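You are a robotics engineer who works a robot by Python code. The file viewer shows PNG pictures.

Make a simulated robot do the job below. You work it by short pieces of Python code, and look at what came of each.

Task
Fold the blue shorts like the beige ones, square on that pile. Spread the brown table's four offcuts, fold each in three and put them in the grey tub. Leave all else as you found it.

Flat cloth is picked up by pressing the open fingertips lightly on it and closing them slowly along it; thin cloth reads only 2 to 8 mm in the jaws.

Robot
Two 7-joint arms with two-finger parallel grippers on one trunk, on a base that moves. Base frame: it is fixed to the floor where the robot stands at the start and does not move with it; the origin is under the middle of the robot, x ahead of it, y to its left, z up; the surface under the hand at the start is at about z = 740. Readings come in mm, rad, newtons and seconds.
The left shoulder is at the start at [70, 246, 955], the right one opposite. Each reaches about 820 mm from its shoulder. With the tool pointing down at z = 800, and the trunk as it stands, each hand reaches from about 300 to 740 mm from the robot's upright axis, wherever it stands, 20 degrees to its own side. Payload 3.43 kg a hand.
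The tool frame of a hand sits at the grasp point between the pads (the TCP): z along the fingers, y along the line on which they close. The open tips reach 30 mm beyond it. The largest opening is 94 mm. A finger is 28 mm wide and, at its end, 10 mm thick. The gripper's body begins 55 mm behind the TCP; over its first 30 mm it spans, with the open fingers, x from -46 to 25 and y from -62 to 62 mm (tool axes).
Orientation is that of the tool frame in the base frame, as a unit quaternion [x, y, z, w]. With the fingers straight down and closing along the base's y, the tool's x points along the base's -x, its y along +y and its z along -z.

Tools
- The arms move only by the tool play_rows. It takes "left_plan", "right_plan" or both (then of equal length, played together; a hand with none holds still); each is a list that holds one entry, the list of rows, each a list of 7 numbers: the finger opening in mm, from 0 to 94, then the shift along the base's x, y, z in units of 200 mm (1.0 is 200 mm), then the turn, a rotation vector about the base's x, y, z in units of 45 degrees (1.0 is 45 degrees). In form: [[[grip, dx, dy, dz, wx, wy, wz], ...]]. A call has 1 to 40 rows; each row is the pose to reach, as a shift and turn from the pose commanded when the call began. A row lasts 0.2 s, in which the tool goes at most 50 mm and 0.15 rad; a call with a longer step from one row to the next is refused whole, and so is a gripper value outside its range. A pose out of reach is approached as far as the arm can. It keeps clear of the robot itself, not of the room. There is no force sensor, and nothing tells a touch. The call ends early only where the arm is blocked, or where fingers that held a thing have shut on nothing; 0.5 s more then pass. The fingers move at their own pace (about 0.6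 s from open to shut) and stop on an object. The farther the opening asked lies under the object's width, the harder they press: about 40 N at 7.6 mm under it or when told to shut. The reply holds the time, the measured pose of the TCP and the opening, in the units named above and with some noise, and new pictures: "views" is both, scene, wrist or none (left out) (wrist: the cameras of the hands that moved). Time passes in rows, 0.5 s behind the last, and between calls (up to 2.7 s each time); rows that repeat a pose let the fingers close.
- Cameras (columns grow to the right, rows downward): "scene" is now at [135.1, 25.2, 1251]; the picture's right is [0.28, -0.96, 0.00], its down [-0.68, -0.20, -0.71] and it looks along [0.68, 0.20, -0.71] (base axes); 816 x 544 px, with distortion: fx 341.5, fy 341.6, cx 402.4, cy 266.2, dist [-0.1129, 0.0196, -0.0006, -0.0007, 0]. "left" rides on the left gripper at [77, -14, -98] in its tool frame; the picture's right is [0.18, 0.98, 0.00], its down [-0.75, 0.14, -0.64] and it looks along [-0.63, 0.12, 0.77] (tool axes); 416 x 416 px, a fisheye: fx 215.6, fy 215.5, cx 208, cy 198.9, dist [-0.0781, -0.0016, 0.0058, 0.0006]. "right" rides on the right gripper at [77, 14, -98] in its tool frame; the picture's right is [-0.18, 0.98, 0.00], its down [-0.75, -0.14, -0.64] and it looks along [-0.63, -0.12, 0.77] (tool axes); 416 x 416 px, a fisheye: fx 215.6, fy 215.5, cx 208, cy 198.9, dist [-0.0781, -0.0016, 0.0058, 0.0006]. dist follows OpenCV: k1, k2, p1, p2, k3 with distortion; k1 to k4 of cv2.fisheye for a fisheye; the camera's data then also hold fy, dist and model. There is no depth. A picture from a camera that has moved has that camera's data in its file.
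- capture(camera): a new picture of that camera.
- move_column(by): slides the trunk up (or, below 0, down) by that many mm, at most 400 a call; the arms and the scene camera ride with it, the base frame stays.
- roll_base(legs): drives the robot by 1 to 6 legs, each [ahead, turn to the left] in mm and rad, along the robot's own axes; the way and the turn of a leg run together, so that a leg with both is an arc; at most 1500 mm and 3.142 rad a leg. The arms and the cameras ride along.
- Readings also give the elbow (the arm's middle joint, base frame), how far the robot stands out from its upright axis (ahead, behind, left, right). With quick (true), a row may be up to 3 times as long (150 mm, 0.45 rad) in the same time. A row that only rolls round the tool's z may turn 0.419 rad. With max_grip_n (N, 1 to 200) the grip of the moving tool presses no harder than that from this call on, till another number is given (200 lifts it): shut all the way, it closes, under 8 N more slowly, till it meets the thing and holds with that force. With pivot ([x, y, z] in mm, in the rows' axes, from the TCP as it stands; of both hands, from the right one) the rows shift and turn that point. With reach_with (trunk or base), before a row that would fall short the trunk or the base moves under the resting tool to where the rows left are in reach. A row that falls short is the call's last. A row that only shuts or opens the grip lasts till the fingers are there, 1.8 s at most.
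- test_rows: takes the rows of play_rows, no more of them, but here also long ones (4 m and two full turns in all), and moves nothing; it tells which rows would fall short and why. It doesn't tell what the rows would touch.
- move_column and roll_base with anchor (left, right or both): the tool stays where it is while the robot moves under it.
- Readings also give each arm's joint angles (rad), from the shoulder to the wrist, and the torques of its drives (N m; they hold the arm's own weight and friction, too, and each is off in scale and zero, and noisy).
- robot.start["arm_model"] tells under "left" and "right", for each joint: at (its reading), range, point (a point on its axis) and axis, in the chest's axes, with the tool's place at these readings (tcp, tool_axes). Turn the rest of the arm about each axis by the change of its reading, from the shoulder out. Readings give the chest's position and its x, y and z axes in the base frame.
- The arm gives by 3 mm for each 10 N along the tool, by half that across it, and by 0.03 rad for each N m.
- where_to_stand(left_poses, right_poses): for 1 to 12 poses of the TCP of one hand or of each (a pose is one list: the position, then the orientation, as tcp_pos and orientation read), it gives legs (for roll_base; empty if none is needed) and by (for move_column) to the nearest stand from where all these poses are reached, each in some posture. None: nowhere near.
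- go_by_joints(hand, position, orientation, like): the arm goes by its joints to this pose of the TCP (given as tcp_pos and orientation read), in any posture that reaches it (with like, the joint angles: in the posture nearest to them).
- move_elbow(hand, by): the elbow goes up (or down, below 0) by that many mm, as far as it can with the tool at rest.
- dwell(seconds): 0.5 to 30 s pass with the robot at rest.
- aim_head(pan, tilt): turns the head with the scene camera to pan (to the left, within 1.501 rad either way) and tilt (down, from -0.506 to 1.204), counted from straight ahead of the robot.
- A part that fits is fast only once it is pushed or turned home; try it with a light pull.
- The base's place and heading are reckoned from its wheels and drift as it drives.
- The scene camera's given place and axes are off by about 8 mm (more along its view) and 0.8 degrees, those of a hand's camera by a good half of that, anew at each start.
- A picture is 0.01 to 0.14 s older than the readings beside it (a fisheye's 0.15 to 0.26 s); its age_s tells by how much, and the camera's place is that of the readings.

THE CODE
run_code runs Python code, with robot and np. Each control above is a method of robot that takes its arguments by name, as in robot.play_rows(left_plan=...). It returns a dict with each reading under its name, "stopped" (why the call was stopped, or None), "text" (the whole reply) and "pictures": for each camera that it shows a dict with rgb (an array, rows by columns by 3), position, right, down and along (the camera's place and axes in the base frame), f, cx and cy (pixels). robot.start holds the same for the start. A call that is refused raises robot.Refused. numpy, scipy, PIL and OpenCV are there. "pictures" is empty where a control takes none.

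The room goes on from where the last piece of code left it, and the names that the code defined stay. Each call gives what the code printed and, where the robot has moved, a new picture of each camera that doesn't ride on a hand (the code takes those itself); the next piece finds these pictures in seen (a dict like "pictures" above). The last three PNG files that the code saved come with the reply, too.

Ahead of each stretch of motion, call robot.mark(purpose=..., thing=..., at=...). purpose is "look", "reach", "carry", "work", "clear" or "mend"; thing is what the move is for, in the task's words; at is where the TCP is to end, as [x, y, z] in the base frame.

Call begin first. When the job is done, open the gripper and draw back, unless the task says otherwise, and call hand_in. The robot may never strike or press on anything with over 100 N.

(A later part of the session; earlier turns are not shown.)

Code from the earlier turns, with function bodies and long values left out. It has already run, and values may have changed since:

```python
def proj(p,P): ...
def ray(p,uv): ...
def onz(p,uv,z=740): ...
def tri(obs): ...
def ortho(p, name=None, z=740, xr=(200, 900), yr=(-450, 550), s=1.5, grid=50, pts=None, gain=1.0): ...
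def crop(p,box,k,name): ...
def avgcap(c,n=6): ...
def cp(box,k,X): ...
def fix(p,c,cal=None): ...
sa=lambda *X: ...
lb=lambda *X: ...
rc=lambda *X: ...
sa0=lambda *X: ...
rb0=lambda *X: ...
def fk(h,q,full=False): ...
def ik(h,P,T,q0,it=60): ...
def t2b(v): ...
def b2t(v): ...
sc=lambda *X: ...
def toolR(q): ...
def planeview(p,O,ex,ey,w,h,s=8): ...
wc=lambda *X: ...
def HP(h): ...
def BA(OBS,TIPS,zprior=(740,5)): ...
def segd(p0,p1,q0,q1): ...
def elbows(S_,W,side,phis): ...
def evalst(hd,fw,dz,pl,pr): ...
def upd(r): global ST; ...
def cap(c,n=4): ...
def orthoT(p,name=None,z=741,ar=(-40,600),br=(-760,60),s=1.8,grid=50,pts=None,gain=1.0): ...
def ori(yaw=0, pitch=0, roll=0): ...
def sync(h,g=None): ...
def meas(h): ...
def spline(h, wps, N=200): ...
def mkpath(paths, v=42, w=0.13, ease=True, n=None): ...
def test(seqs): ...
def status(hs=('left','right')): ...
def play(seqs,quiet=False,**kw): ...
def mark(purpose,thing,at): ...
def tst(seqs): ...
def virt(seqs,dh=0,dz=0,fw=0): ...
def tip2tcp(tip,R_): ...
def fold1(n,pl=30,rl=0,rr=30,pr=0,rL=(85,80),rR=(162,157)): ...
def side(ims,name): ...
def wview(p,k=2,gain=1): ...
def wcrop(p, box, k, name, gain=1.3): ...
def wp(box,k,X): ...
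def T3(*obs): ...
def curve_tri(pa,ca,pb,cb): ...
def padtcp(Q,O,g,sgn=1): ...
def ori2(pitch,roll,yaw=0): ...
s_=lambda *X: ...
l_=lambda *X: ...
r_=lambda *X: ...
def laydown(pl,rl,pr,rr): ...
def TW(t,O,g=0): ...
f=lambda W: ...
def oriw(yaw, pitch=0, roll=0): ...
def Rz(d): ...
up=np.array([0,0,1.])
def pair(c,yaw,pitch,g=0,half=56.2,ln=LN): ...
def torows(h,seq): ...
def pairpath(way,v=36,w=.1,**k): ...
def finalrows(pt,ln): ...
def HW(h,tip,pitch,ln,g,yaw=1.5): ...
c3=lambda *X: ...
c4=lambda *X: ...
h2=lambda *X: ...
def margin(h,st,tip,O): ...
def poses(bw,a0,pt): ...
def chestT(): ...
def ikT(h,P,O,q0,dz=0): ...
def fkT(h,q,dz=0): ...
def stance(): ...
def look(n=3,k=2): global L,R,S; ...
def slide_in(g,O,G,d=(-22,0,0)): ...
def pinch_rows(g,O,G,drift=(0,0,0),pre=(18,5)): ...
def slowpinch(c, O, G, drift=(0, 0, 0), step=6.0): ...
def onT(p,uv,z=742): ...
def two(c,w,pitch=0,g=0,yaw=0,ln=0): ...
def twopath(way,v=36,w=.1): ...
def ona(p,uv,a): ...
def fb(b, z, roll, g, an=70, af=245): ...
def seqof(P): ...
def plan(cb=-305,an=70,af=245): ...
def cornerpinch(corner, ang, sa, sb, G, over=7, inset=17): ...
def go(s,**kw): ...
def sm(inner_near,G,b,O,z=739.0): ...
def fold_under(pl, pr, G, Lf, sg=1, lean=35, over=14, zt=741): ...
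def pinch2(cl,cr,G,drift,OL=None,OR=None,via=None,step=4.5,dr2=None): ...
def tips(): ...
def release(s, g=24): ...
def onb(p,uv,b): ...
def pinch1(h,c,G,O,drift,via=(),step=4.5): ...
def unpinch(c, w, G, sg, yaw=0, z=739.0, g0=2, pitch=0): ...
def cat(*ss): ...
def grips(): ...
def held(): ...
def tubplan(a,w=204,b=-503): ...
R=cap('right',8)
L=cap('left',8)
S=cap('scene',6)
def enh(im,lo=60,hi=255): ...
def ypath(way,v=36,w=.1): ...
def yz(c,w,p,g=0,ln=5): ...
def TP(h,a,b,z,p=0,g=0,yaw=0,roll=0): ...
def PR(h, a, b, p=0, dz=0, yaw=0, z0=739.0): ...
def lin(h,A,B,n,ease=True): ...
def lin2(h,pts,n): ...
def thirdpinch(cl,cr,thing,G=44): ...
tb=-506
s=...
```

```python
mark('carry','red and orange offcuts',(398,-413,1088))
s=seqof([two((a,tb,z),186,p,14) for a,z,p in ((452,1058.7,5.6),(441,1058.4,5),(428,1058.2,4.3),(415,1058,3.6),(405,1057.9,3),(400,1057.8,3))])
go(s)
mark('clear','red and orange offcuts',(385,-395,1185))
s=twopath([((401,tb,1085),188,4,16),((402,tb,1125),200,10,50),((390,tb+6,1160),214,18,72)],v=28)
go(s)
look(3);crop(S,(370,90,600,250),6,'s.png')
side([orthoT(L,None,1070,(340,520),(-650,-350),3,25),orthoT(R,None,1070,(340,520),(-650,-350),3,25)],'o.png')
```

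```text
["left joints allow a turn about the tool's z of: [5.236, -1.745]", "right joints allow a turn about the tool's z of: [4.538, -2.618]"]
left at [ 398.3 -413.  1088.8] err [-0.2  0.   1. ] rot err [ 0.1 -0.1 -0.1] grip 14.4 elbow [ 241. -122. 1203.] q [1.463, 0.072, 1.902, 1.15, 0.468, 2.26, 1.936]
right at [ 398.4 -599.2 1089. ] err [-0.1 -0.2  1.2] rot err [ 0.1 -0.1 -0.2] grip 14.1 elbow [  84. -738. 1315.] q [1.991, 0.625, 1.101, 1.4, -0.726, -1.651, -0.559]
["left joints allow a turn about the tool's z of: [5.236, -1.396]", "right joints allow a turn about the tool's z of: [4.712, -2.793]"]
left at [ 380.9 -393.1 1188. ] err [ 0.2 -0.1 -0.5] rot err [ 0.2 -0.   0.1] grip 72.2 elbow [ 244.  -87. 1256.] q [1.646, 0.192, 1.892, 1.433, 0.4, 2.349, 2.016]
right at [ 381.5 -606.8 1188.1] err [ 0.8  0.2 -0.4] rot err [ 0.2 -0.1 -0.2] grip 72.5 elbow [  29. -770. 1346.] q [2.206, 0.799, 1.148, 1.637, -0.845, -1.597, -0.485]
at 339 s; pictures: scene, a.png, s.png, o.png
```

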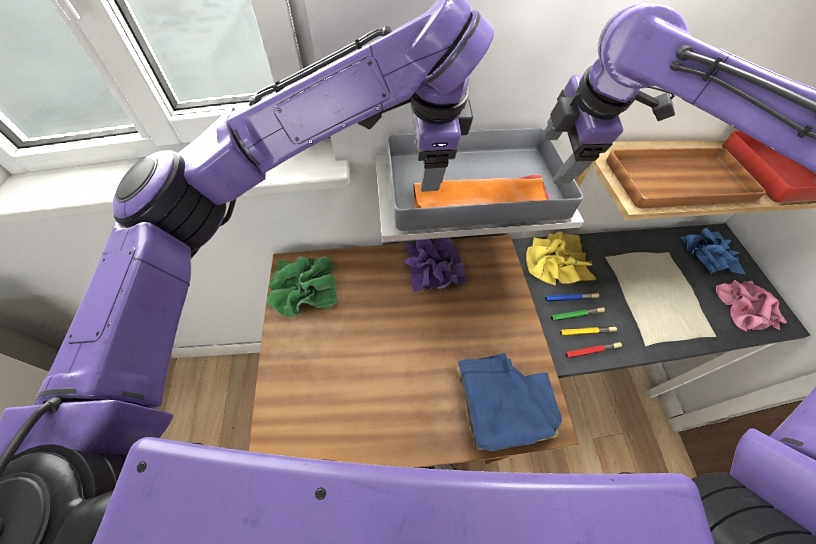

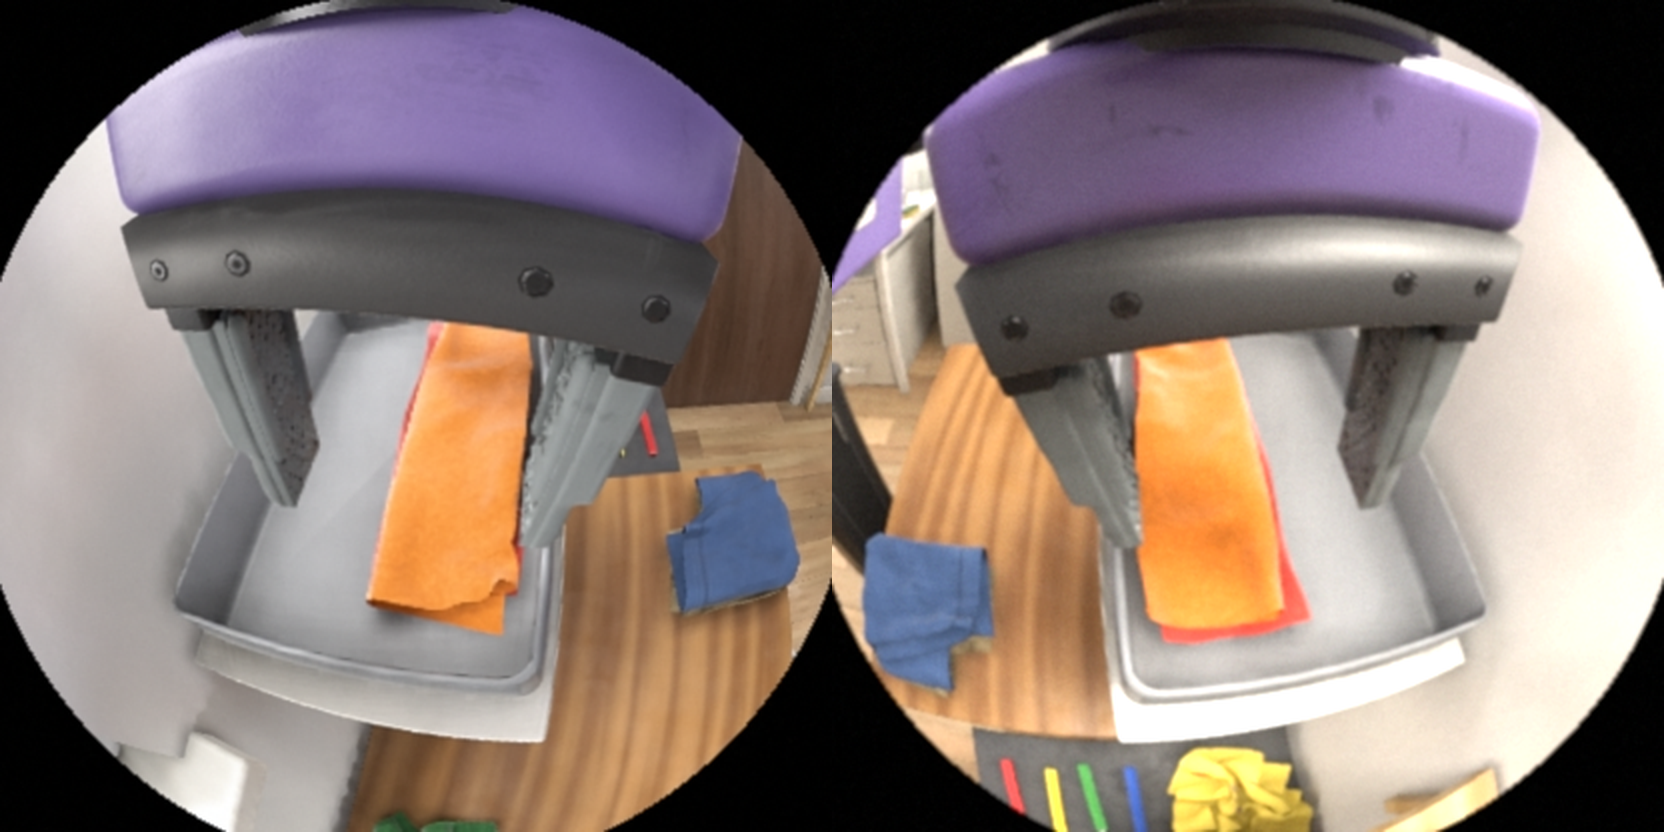

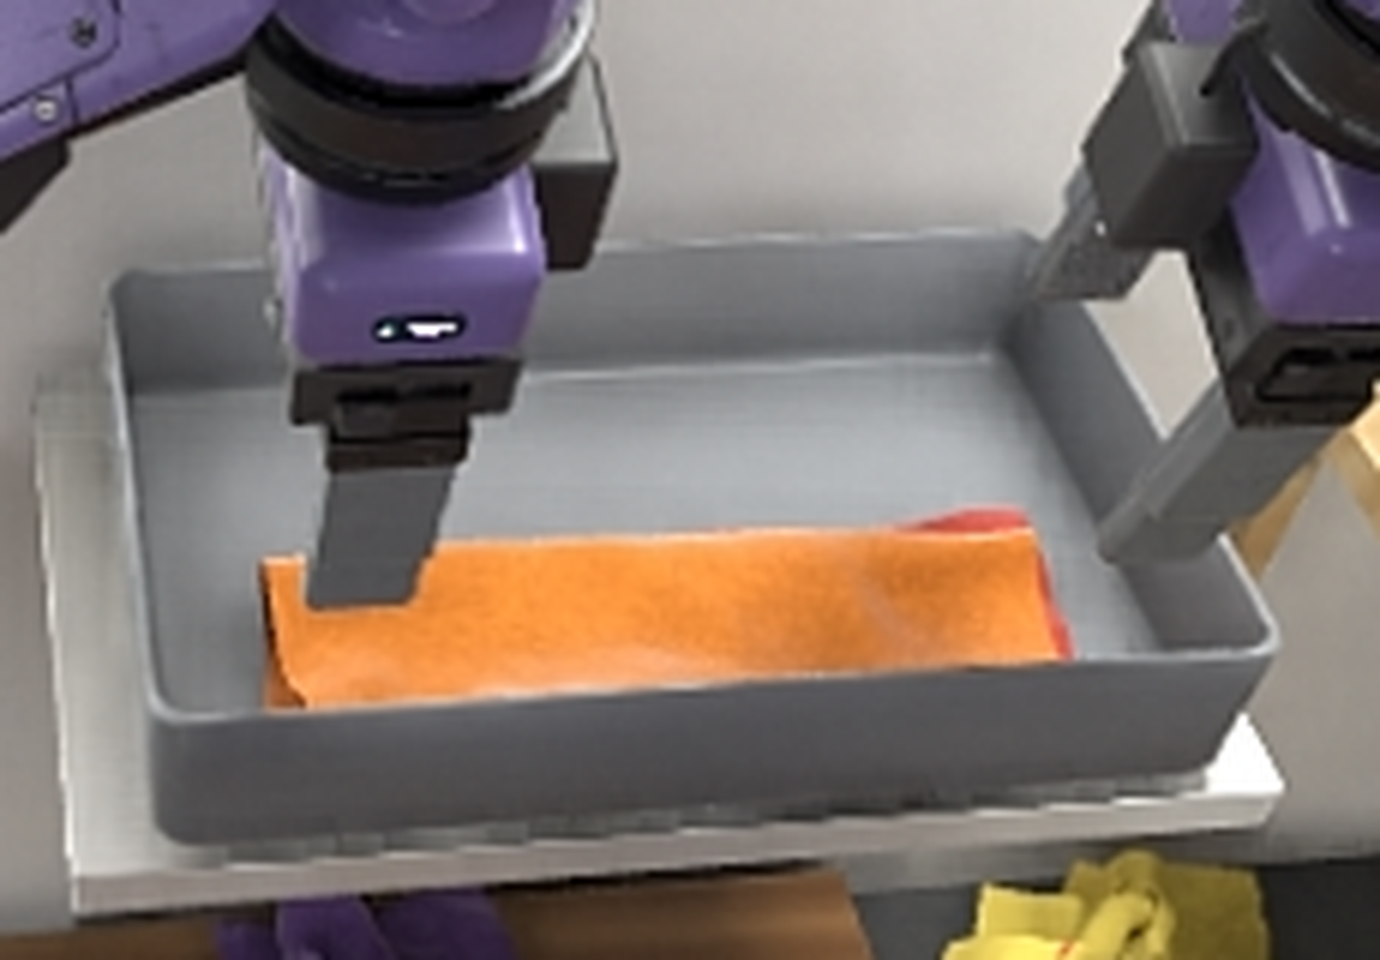

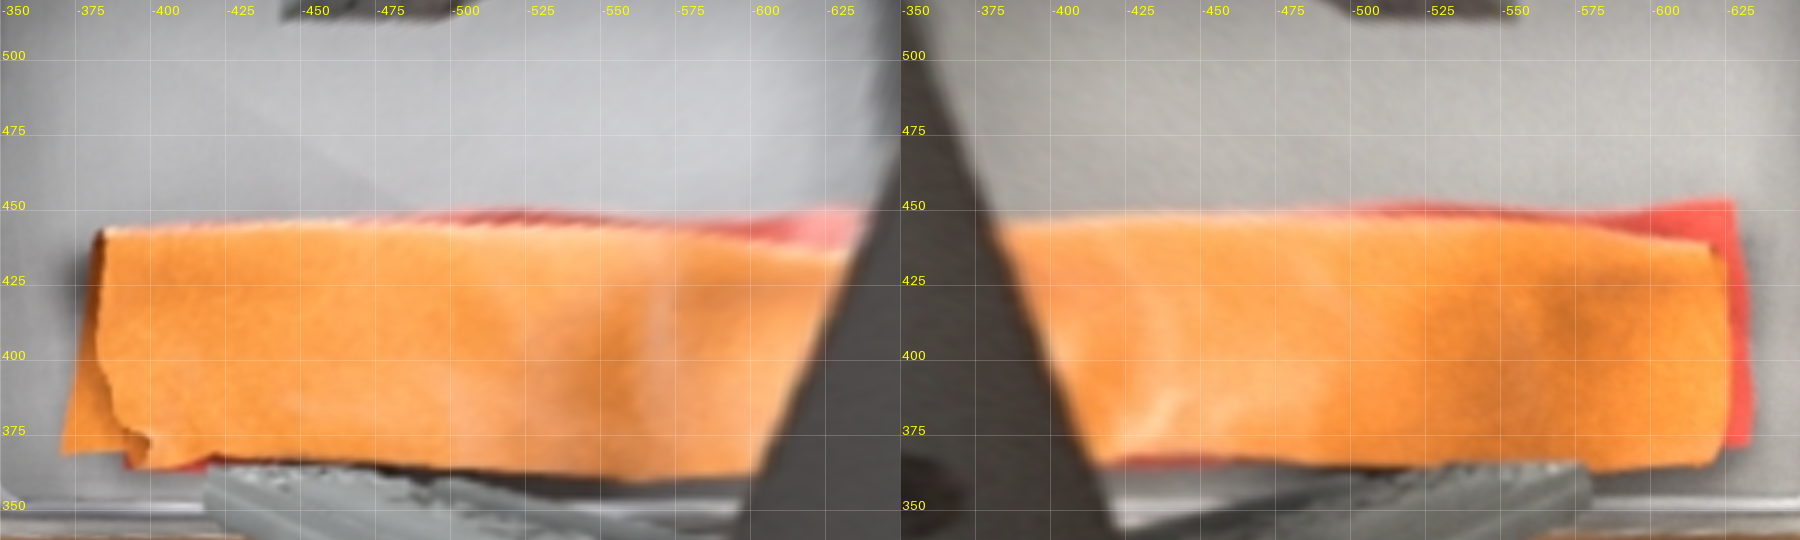

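```python
mark('reach','purple offcut',(365,-375,860))
s=mkpath({'left':[TP('left',305,-385,1166,26,72),TP('left',262,-350,1075,20,72),TP('left',282,-352,935,24,80),TP('left',382,-372,832,32,80)],
          'right':[TP('right',305,-598,1166,26,72),TP('right',262,-565,1075,20,72),TP('right',282,-550,935,24,80),TP('right',385,-545,838,32,80)]},v=44)
go(s)
look(5)
side([orthoT(L,None,744,(370,600),(-580,-340),3.6,25,gain=1.6),orthoT(R,None,744,(370,600),(-580,-340),3.6,25,gain=1.6)],'o.png')
```

```text
["left joints allow a turn about the tool's z of: [6.283, -1.047]", "right joints allow a turn about the tool's z of: [3.665, -4.363]"]
left at [ 366.5 -372.2  856.8] err [ 0.4 -0.2 -0.6] rot err [ 0.1 -0.   0.2] grip 81.0 elbow [ 195.  -47. 1061.] q [0.944, 0.304, 1.681, 1.585, -0.113, 1.724, 2.538]
right at [ 369.2 -545.3  862.8] err [ 0.1 -0.3 -0.6] rot err [-0.1 -0.1 -0. ] grip 80.3 elbow [  87. -755. 1213.] q [1.592, 0.686, 0.956, 1.782, -2.145, -0.892, 0.084]
at 342 s; pictures: scene, a.png, o.png
```

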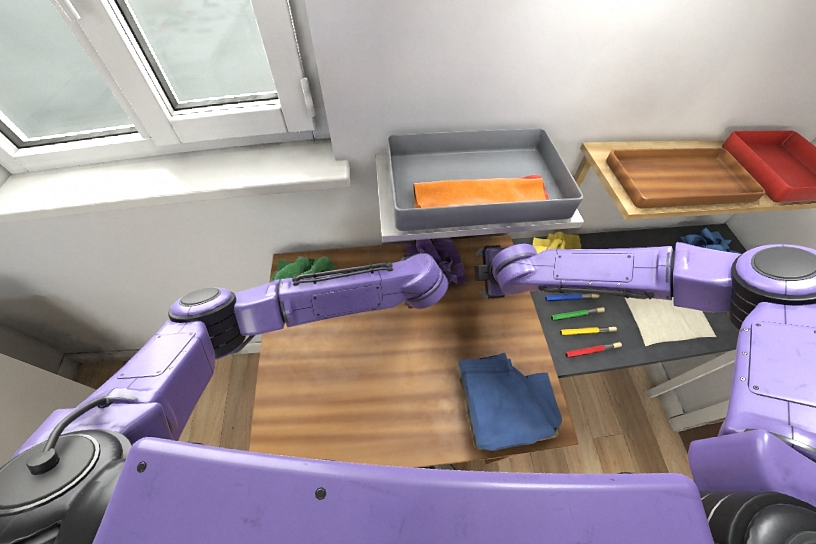

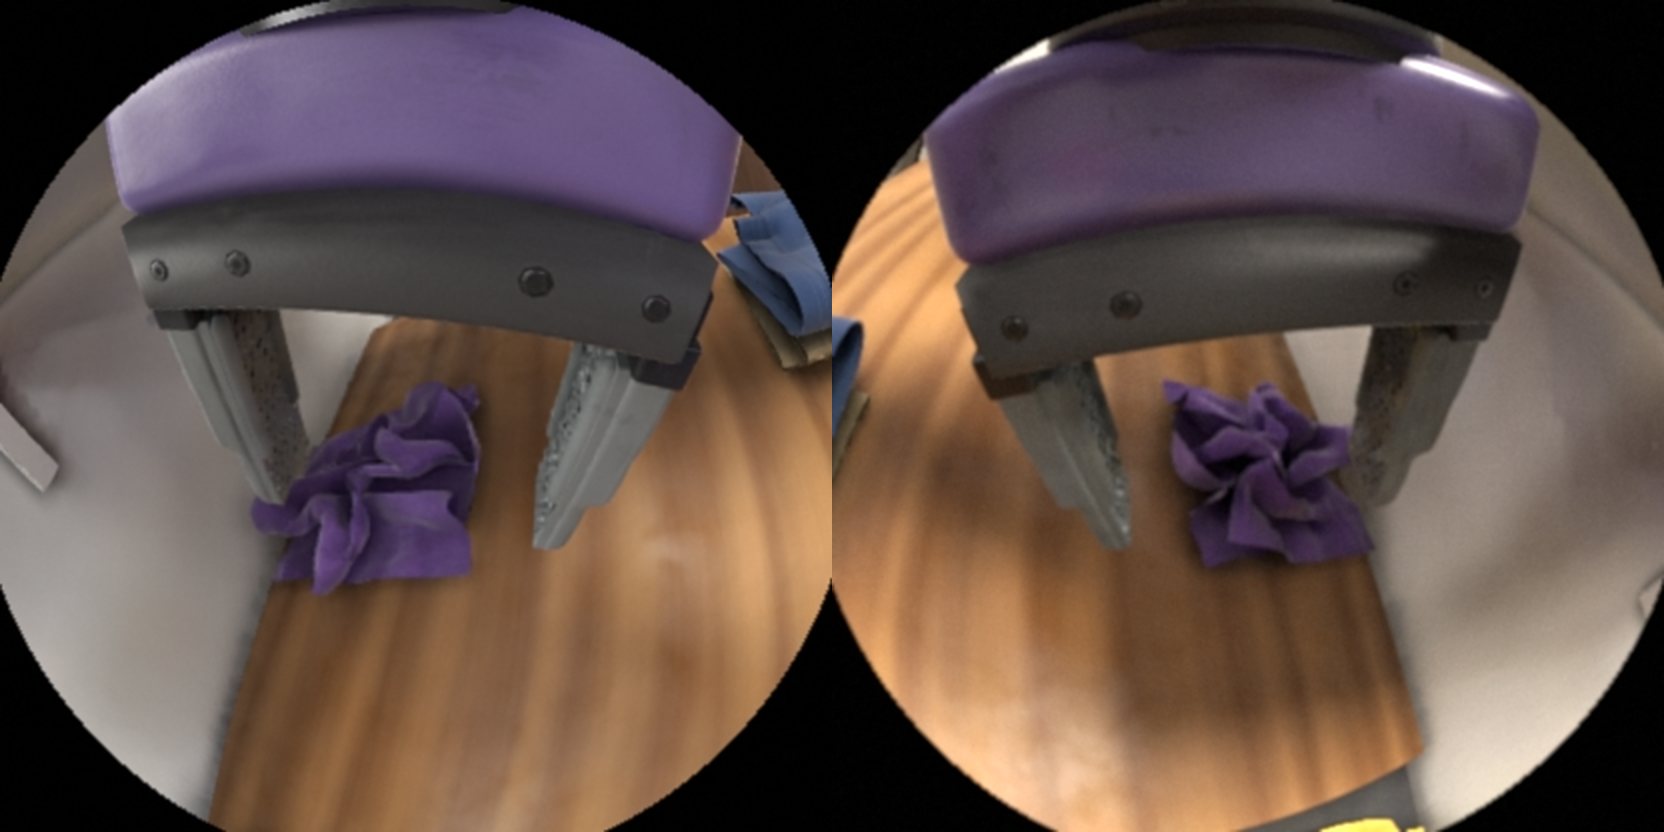

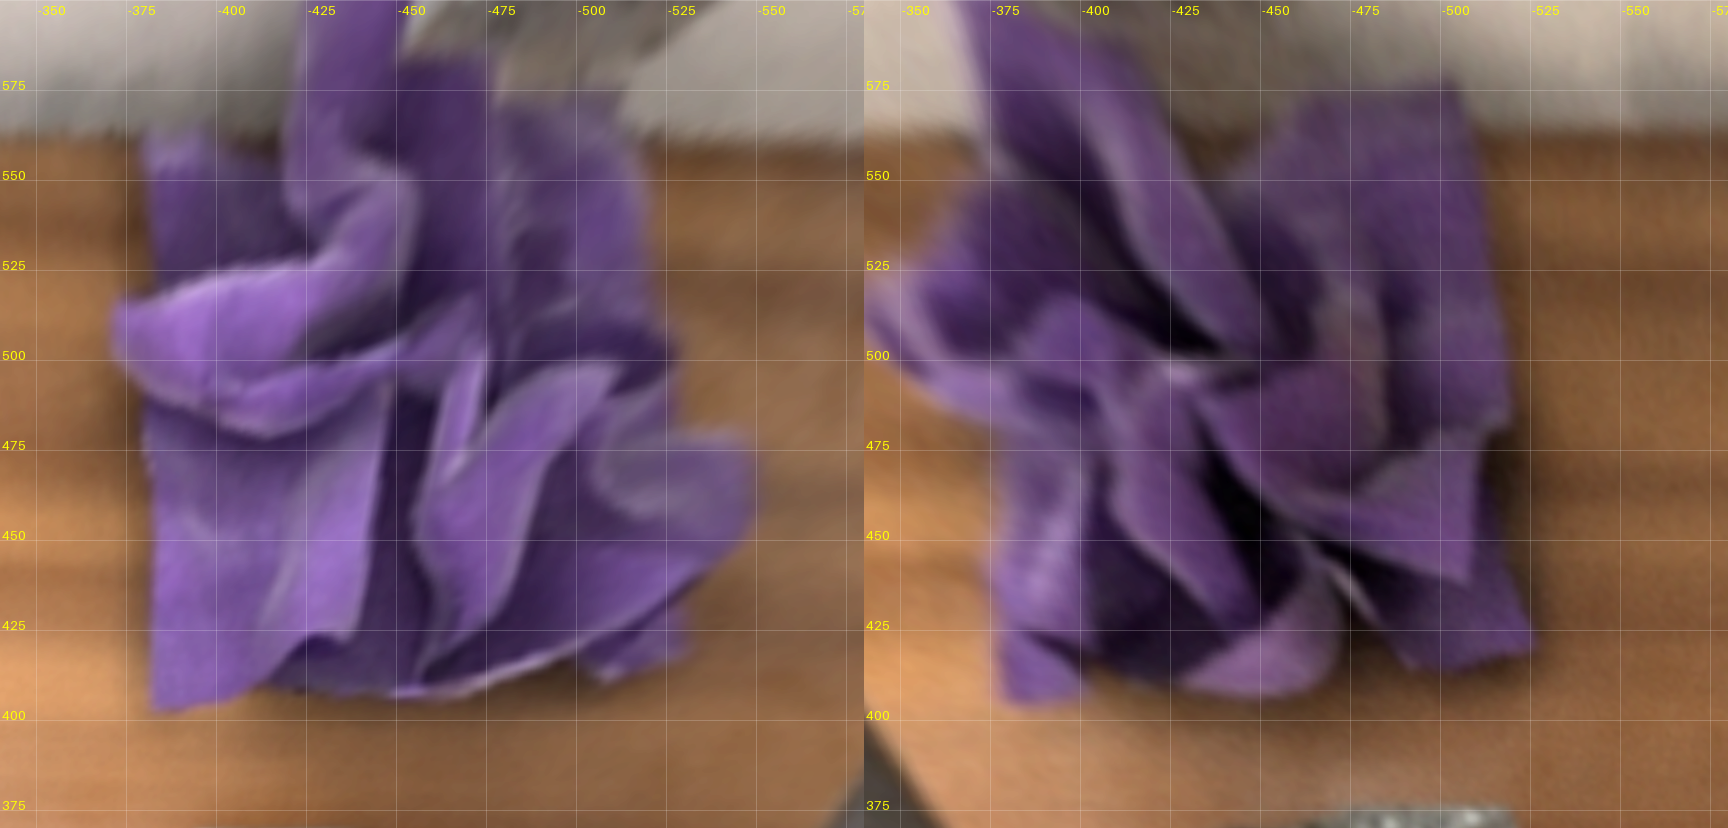

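```python
mark('reach','purple offcut',(408,-392,772))
s=mkpath({'left':[TP('left',410,-388,795,32,24,-12),PR('left',416,-396,32,24,-18),PR('left',416,-396,32,6,-18)],'right':[TP('right',418,-522,798,32,24,4),PR('right',425,-511,32,24,6),PR('right',425,-511,32,6,6)]},v=24)
s['left']+=[PR('left',416,-396,32,.2,-18)];s['right']+=[PR('right',425,-511,32,.4,6)]
go(s)
look(3)
```

```text
["left joints allow a turn about the tool's z of: [6.283, -1.222]", "right joints allow a turn about the tool's z of: [3.84, -4.189]"]
left at [ 407.9 -393.9  771.3] err [-0.2 -0.5  1.9] rot err [-0.1 -0.3  0. ] grip 0.0 elbow [ 174.  -75. 1034.] q [0.827, 0.199, 1.731, 1.204, 0.051, 1.171, 2.342]
right at [ 417.4 -512.3  771.8] err [ 0.6 -0.4  2.2] rot err [ 0.  -0.2  0. ] grip 0.0 elbow [ 126. -687. 1153.] q [1.365, 0.403, 0.955, 1.316, -2.196, -0.623, -0.094]
at 344 s; pictures: scene, a.png
```

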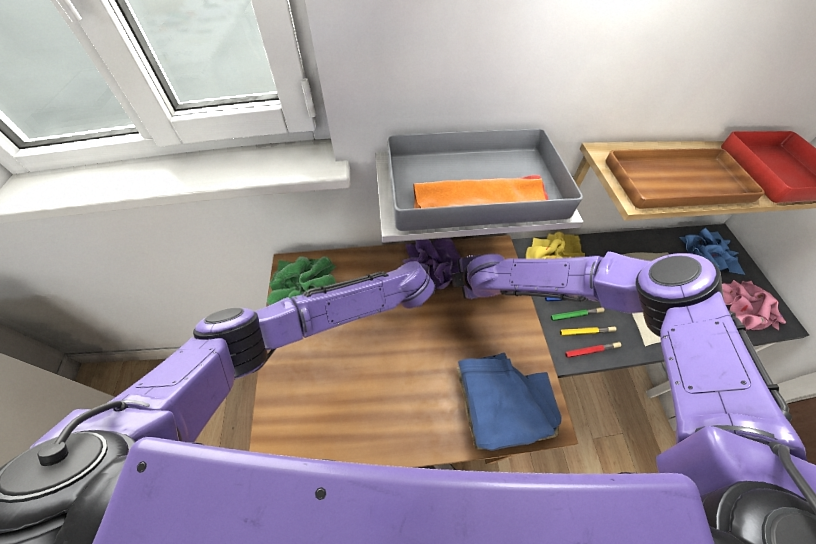

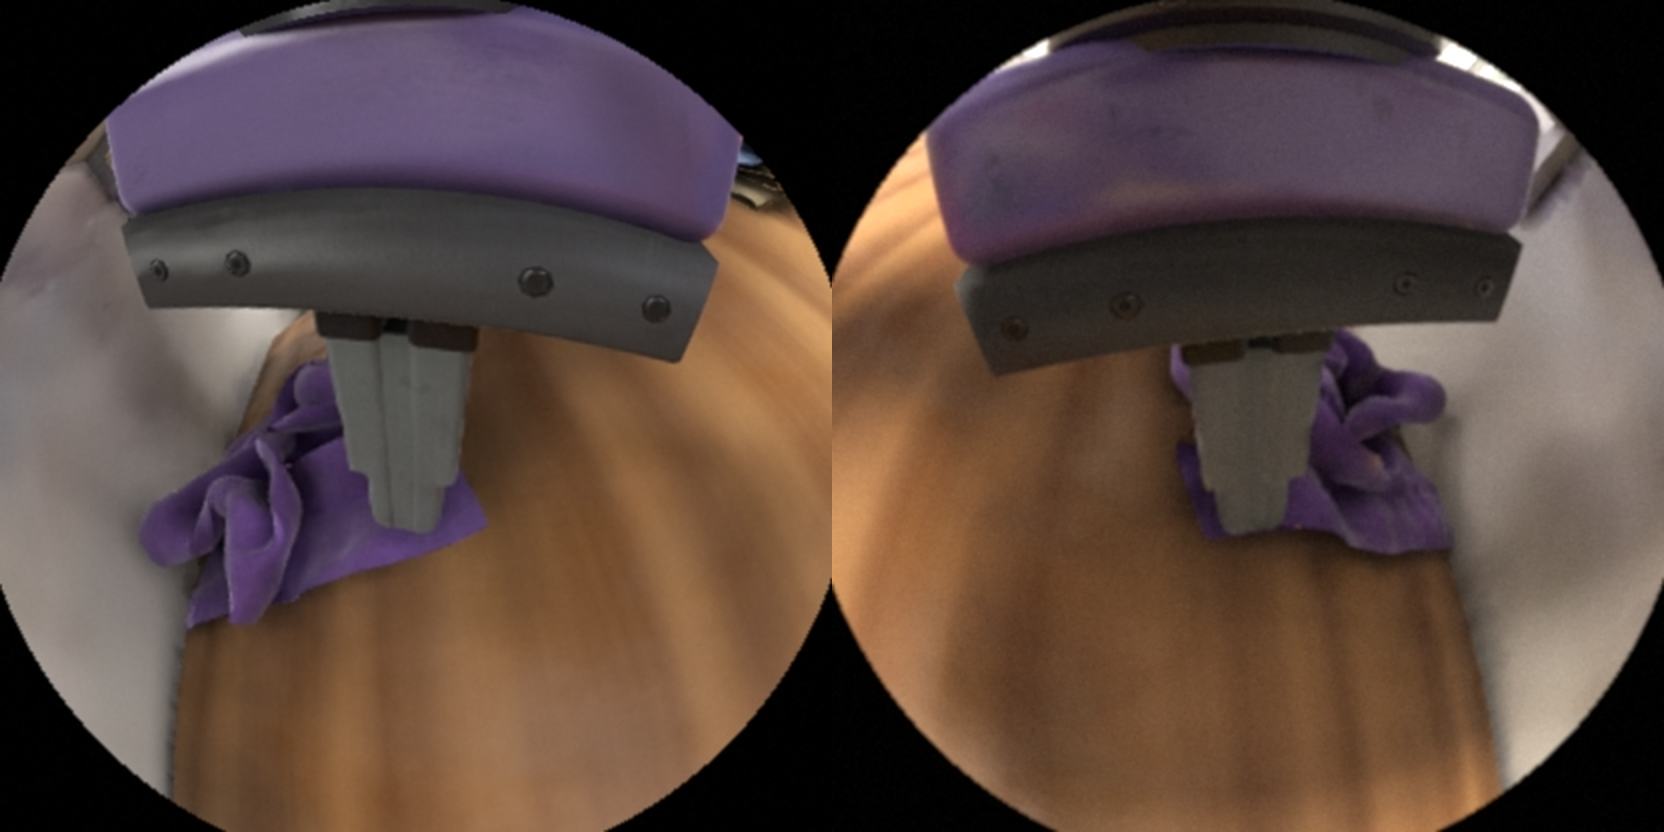

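```python
mark('work','purple offcut',(121,-136,771))
pl=[(416,-396,32,.2,-18),(372,-325,22,.1,-18),(305,-258,13,0,-19),(217,-191,7,0,-20),(122,-137,3,0,-20)]
pr=[(425,-511,32,.4,6),(342,-484,20,.3,-2),(252,-440,9,.2,-10),(152,-386,4,.2,-17),(50,-333,3,.2,-20)]
s={'left':lin2('left',pl,17),'right':lin2('right',pr,17)}
go(s)
look(3);orthoT(S,'s.png',744,(0,420),(-500,-80),2.3)
```

```text
["left joints allow a turn about the tool's z of: [6.283, -1.222]", "right joints allow a turn about the tool's z of: [1.92, -4.363]"]
left at [ 125.8 -138.9  771.4] err [ 1.  -0.9  2. ] rot err [-0.2 -0.4 -0.2] grip 0.0 elbow [  76.  167. 1103.] q [0.586, 1.145, 1.552, 2.285, 0.159, 1.395, 2.337]
right at [  54.  -333.7  771.8] err [1.3 0.3 2.2] rot err [ 0.  -0.2 -0. ] grip 0.0 elbow [ 143. -608. 1121.] q [1.269, 0.117, 0.901, 2.019, -1.859, -1.374, 1.182]
at 348 s; pictures: scene, a.png, s.png
```

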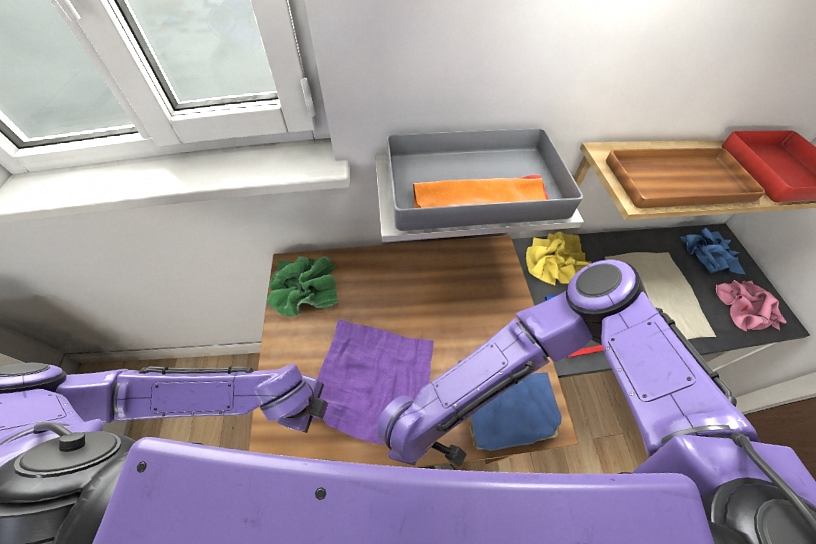

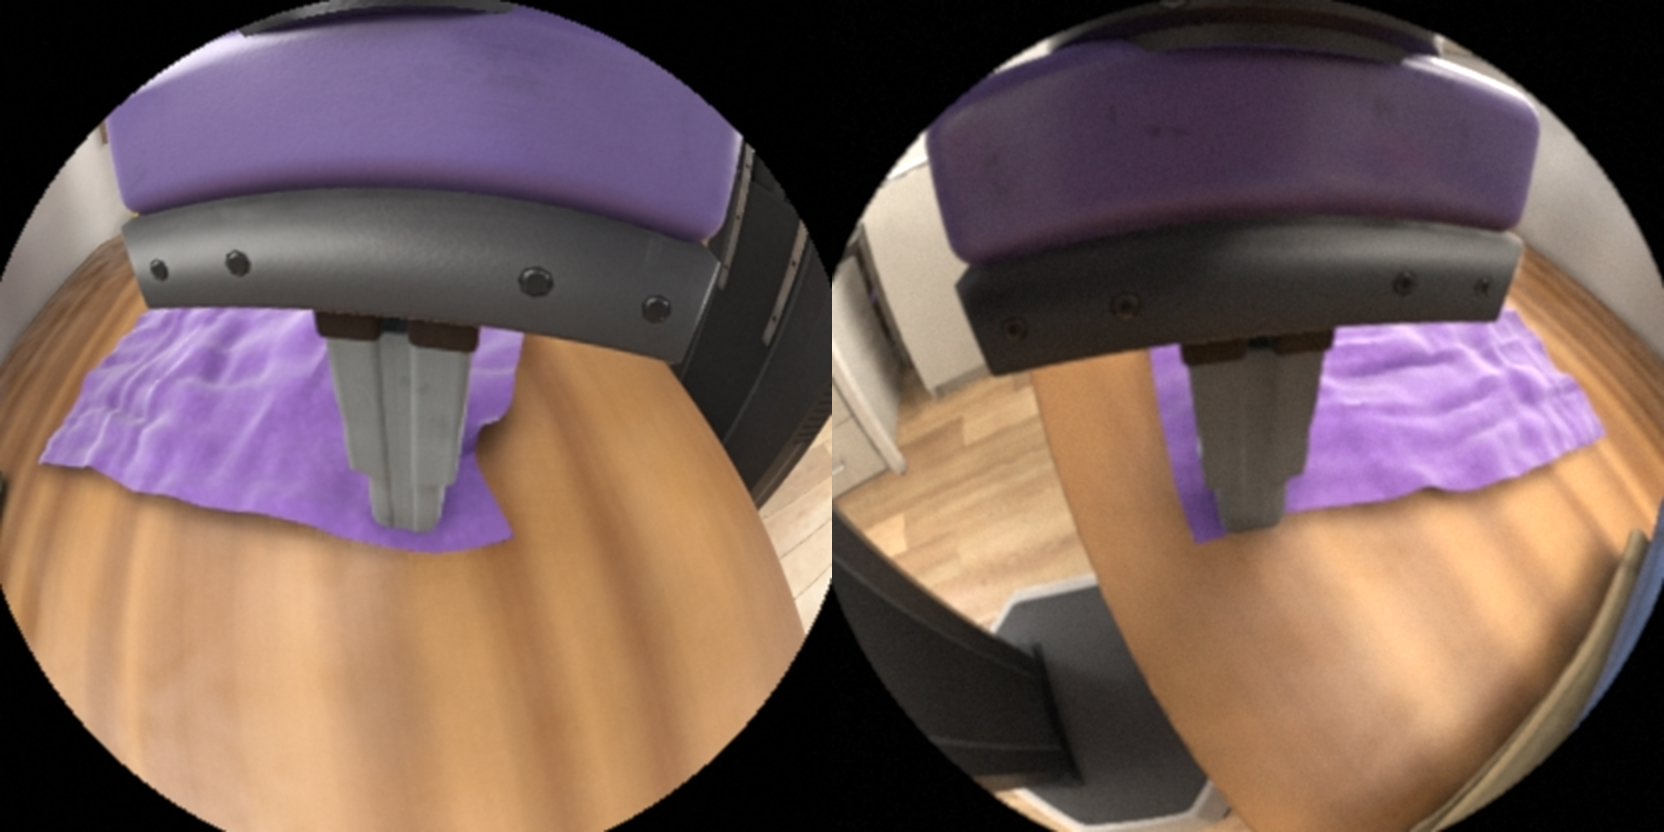

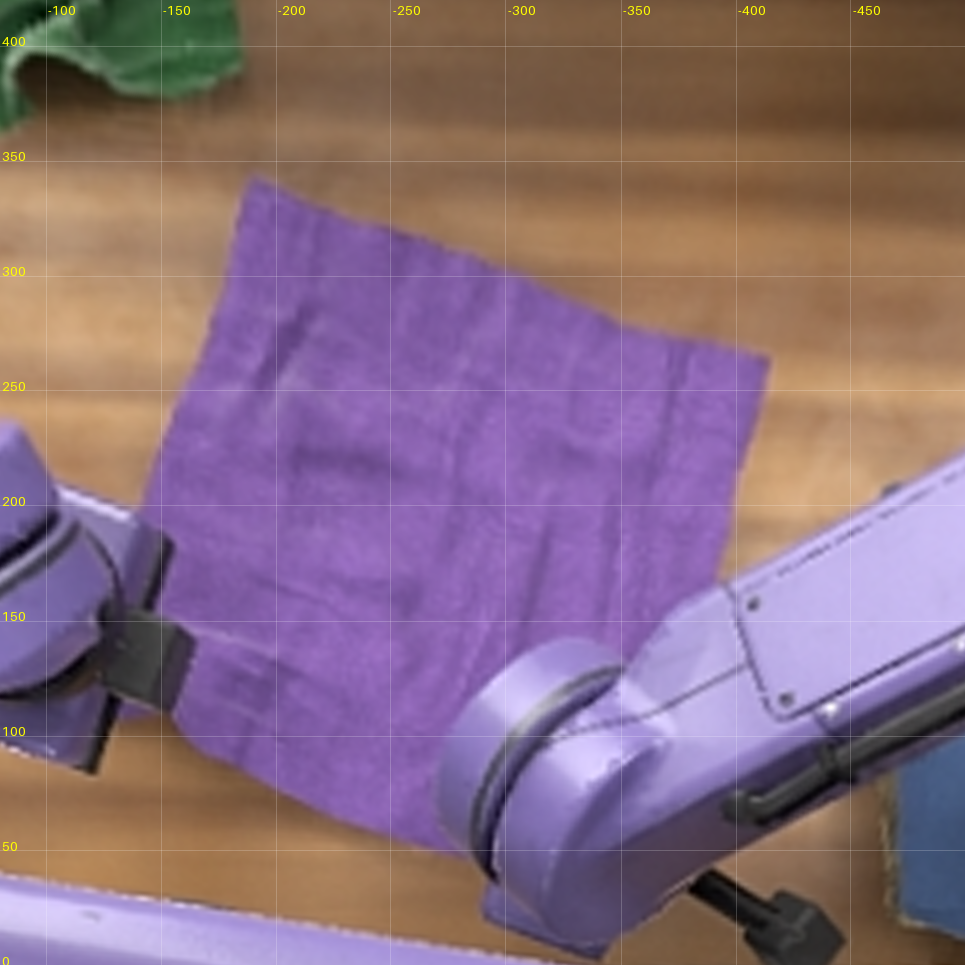

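```python
mark('reach','purple offcut',(179,-153,790))
OLp=oriw(270-18);ORp=oriw(90-18)
cl=np.array([179,-153,738.8]);cr=np.array([116,-354,738.8])
s=mkpath({'left':[TP('left',128,-139,764,2,8,-20),TP('left',155,-146,784,0,36,-19),TW(cl+up*22,OLp,44)],'right':[TP('right',56,-335,764,2,8,-20),TP('right',88,-345,784,0,36,-19),TW(cr+up*22,ORp,44)]},v=26)
go(s)
look(3)
side([orthoT(L,None,742,(80,280),(-260,-90),3.5,25),orthoT(R,None,742,(10,210),(-440,-270),3.5,25)],'o.png');orthoT(S,'s.png',743,(0,420),(-480,-60),2.3)
```

```text
["left joints allow a turn about the tool's z of: [6.283, -1.396]", "right joints allow a turn about the tool's z of: [2.094, -3.84]"]
left at [ 179.2 -153.1  791.1] err [ 0.2 -0.1  0.3] rot err [-0.1  0.1  0. ] grip 45.1 elbow [  99.  151. 1098.] q [0.684, 1.066, 1.658, 2.185, 0.363, 1.517, 2.194]
right at [ 116.5 -354.   790.9] err [0.5 0.  0.1] rot err [-0.  -0.2  0. ] grip 45.1 elbow [ 143. -644. 1149.] q [1.36, 0.243, 0.974, 1.97, -1.709, -1.281, 0.855]
at 350 s; pictures: scene, a.png, o.png, s.png
```

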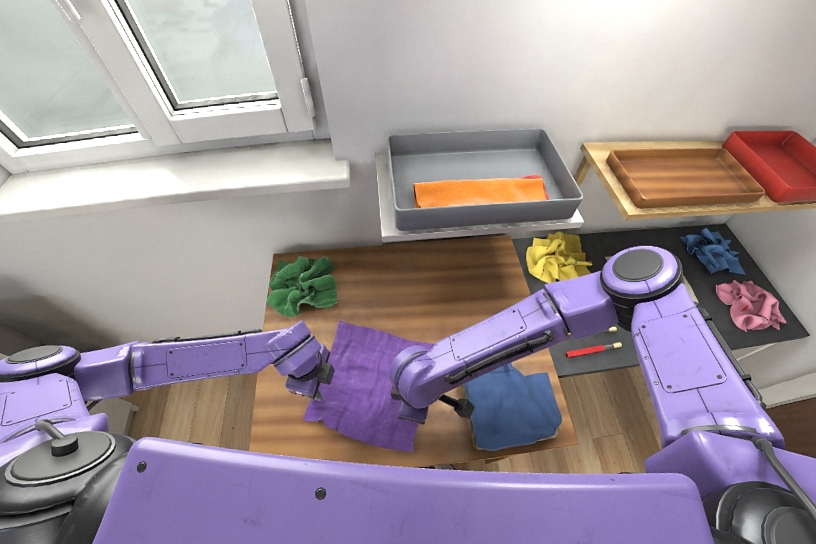

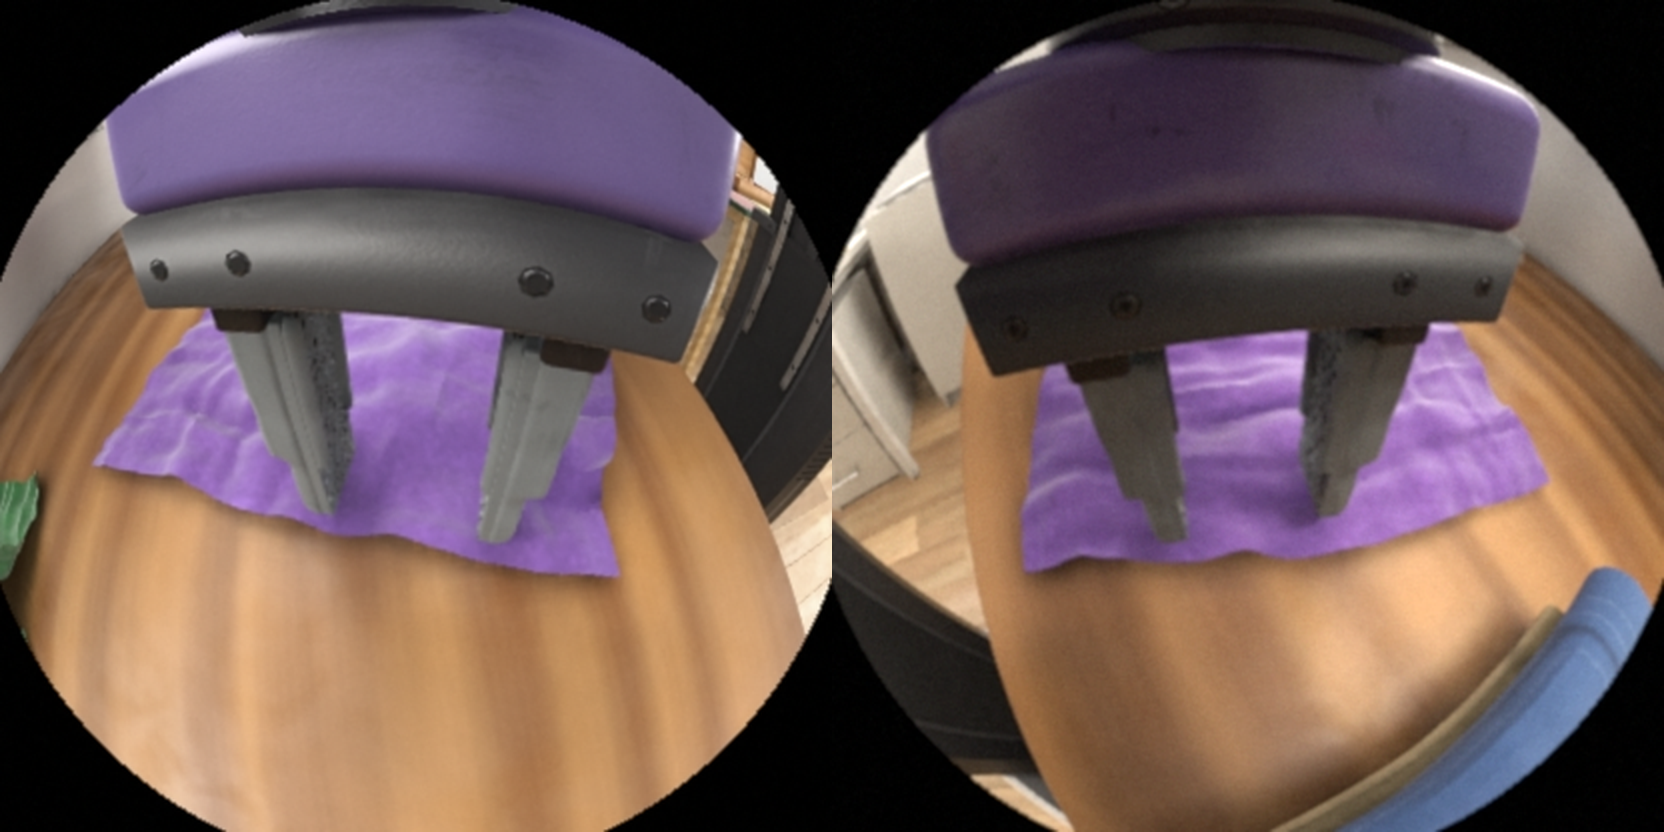

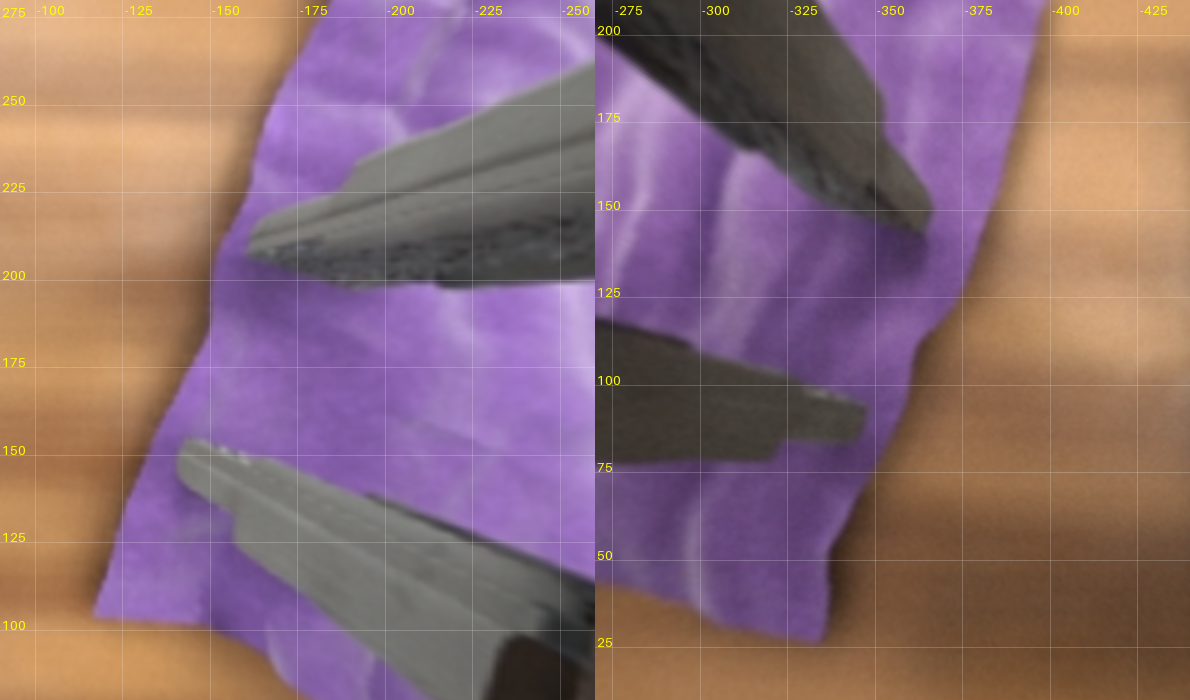

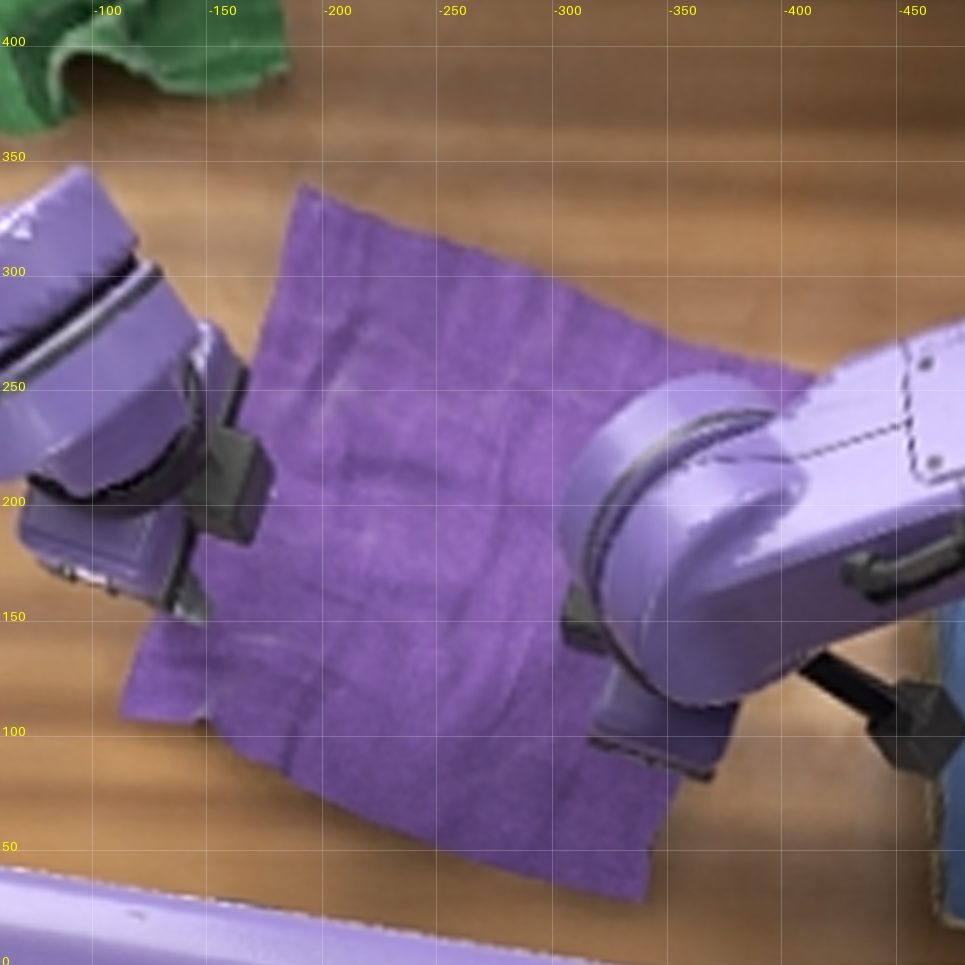

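```python
c,w,yaw=thirdpinch((175,-160),(108,-348),'purple offcut')
print(c,w,yaw);held()
w+=3
mark('carry','purple offcut',(275,-360,1190))
s=twopath([(c+[6,-3,36],w-2,0,0,yaw),((203,-288,865),w,2,0,yaw*.7),((240,-345,960),w,9,0,yaw*.3),((264,-410,1060),w,18),((286,-462,1165),w,28)],v=34)
go(s);print(grips())
look(3);crop(S,(330,60,640,320),5,'s.png')
```

```text
["left joints allow a turn about the tool's z of: [6.283, -1.396]", "right joints allow a turn about the tool's z of: [2.269, -3.84]"]
left at [ 192.4 -166.8  770.9] err [-1.4 -0.1  2.1] rot err [0.  0.2 0.1] grip 1.9 elbow [ 111.  134. 1084.] q [0.695, 0.981, 1.641, 2.079, 0.37, 1.492, 2.166]
right at [ 126.  -353.4  771.4] err [-0.8  1.3  2.6] rot err [ 0.1  0.1 -0. ] grip 3.7 elbow [ 141. -639. 1137.] q [1.319, 0.229, 0.967, 1.89, -1.723, -1.241, 0.826]
[1.9, 3.7]
[ 160.33936832 -260.7140302   738.8       ] 199.58206332233365 -19.615202035245794
["left joints allow a turn about the tool's z of: [5.76, -1.047]", "right joints allow a turn about the tool's z of: [3.316, -2.967]"]
left at [ 272.2 -360.8 1191.2] err [ 0.3 -0.1 -0.3] rot err [-0.1  0.1 -0.1] grip 1.9 elbow [ 241.  -40. 1275.] q [1.723, 0.351, 1.838, 1.981, 0.4, 2.435, 2.334]
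right at [ 272.9 -563.7 1191.4] err [ 1.  -0.4 -0.1] rot err [-0.2 -0.   0.1] grip 1.9 elbow [ -30. -818. 1306.] q [2.147, 1.101, 1.403, 2.213, -1.042, -1.693, -0.098]
[1.9, 1.9]
at 356 s; pictures: scene, a.png, s.png
```

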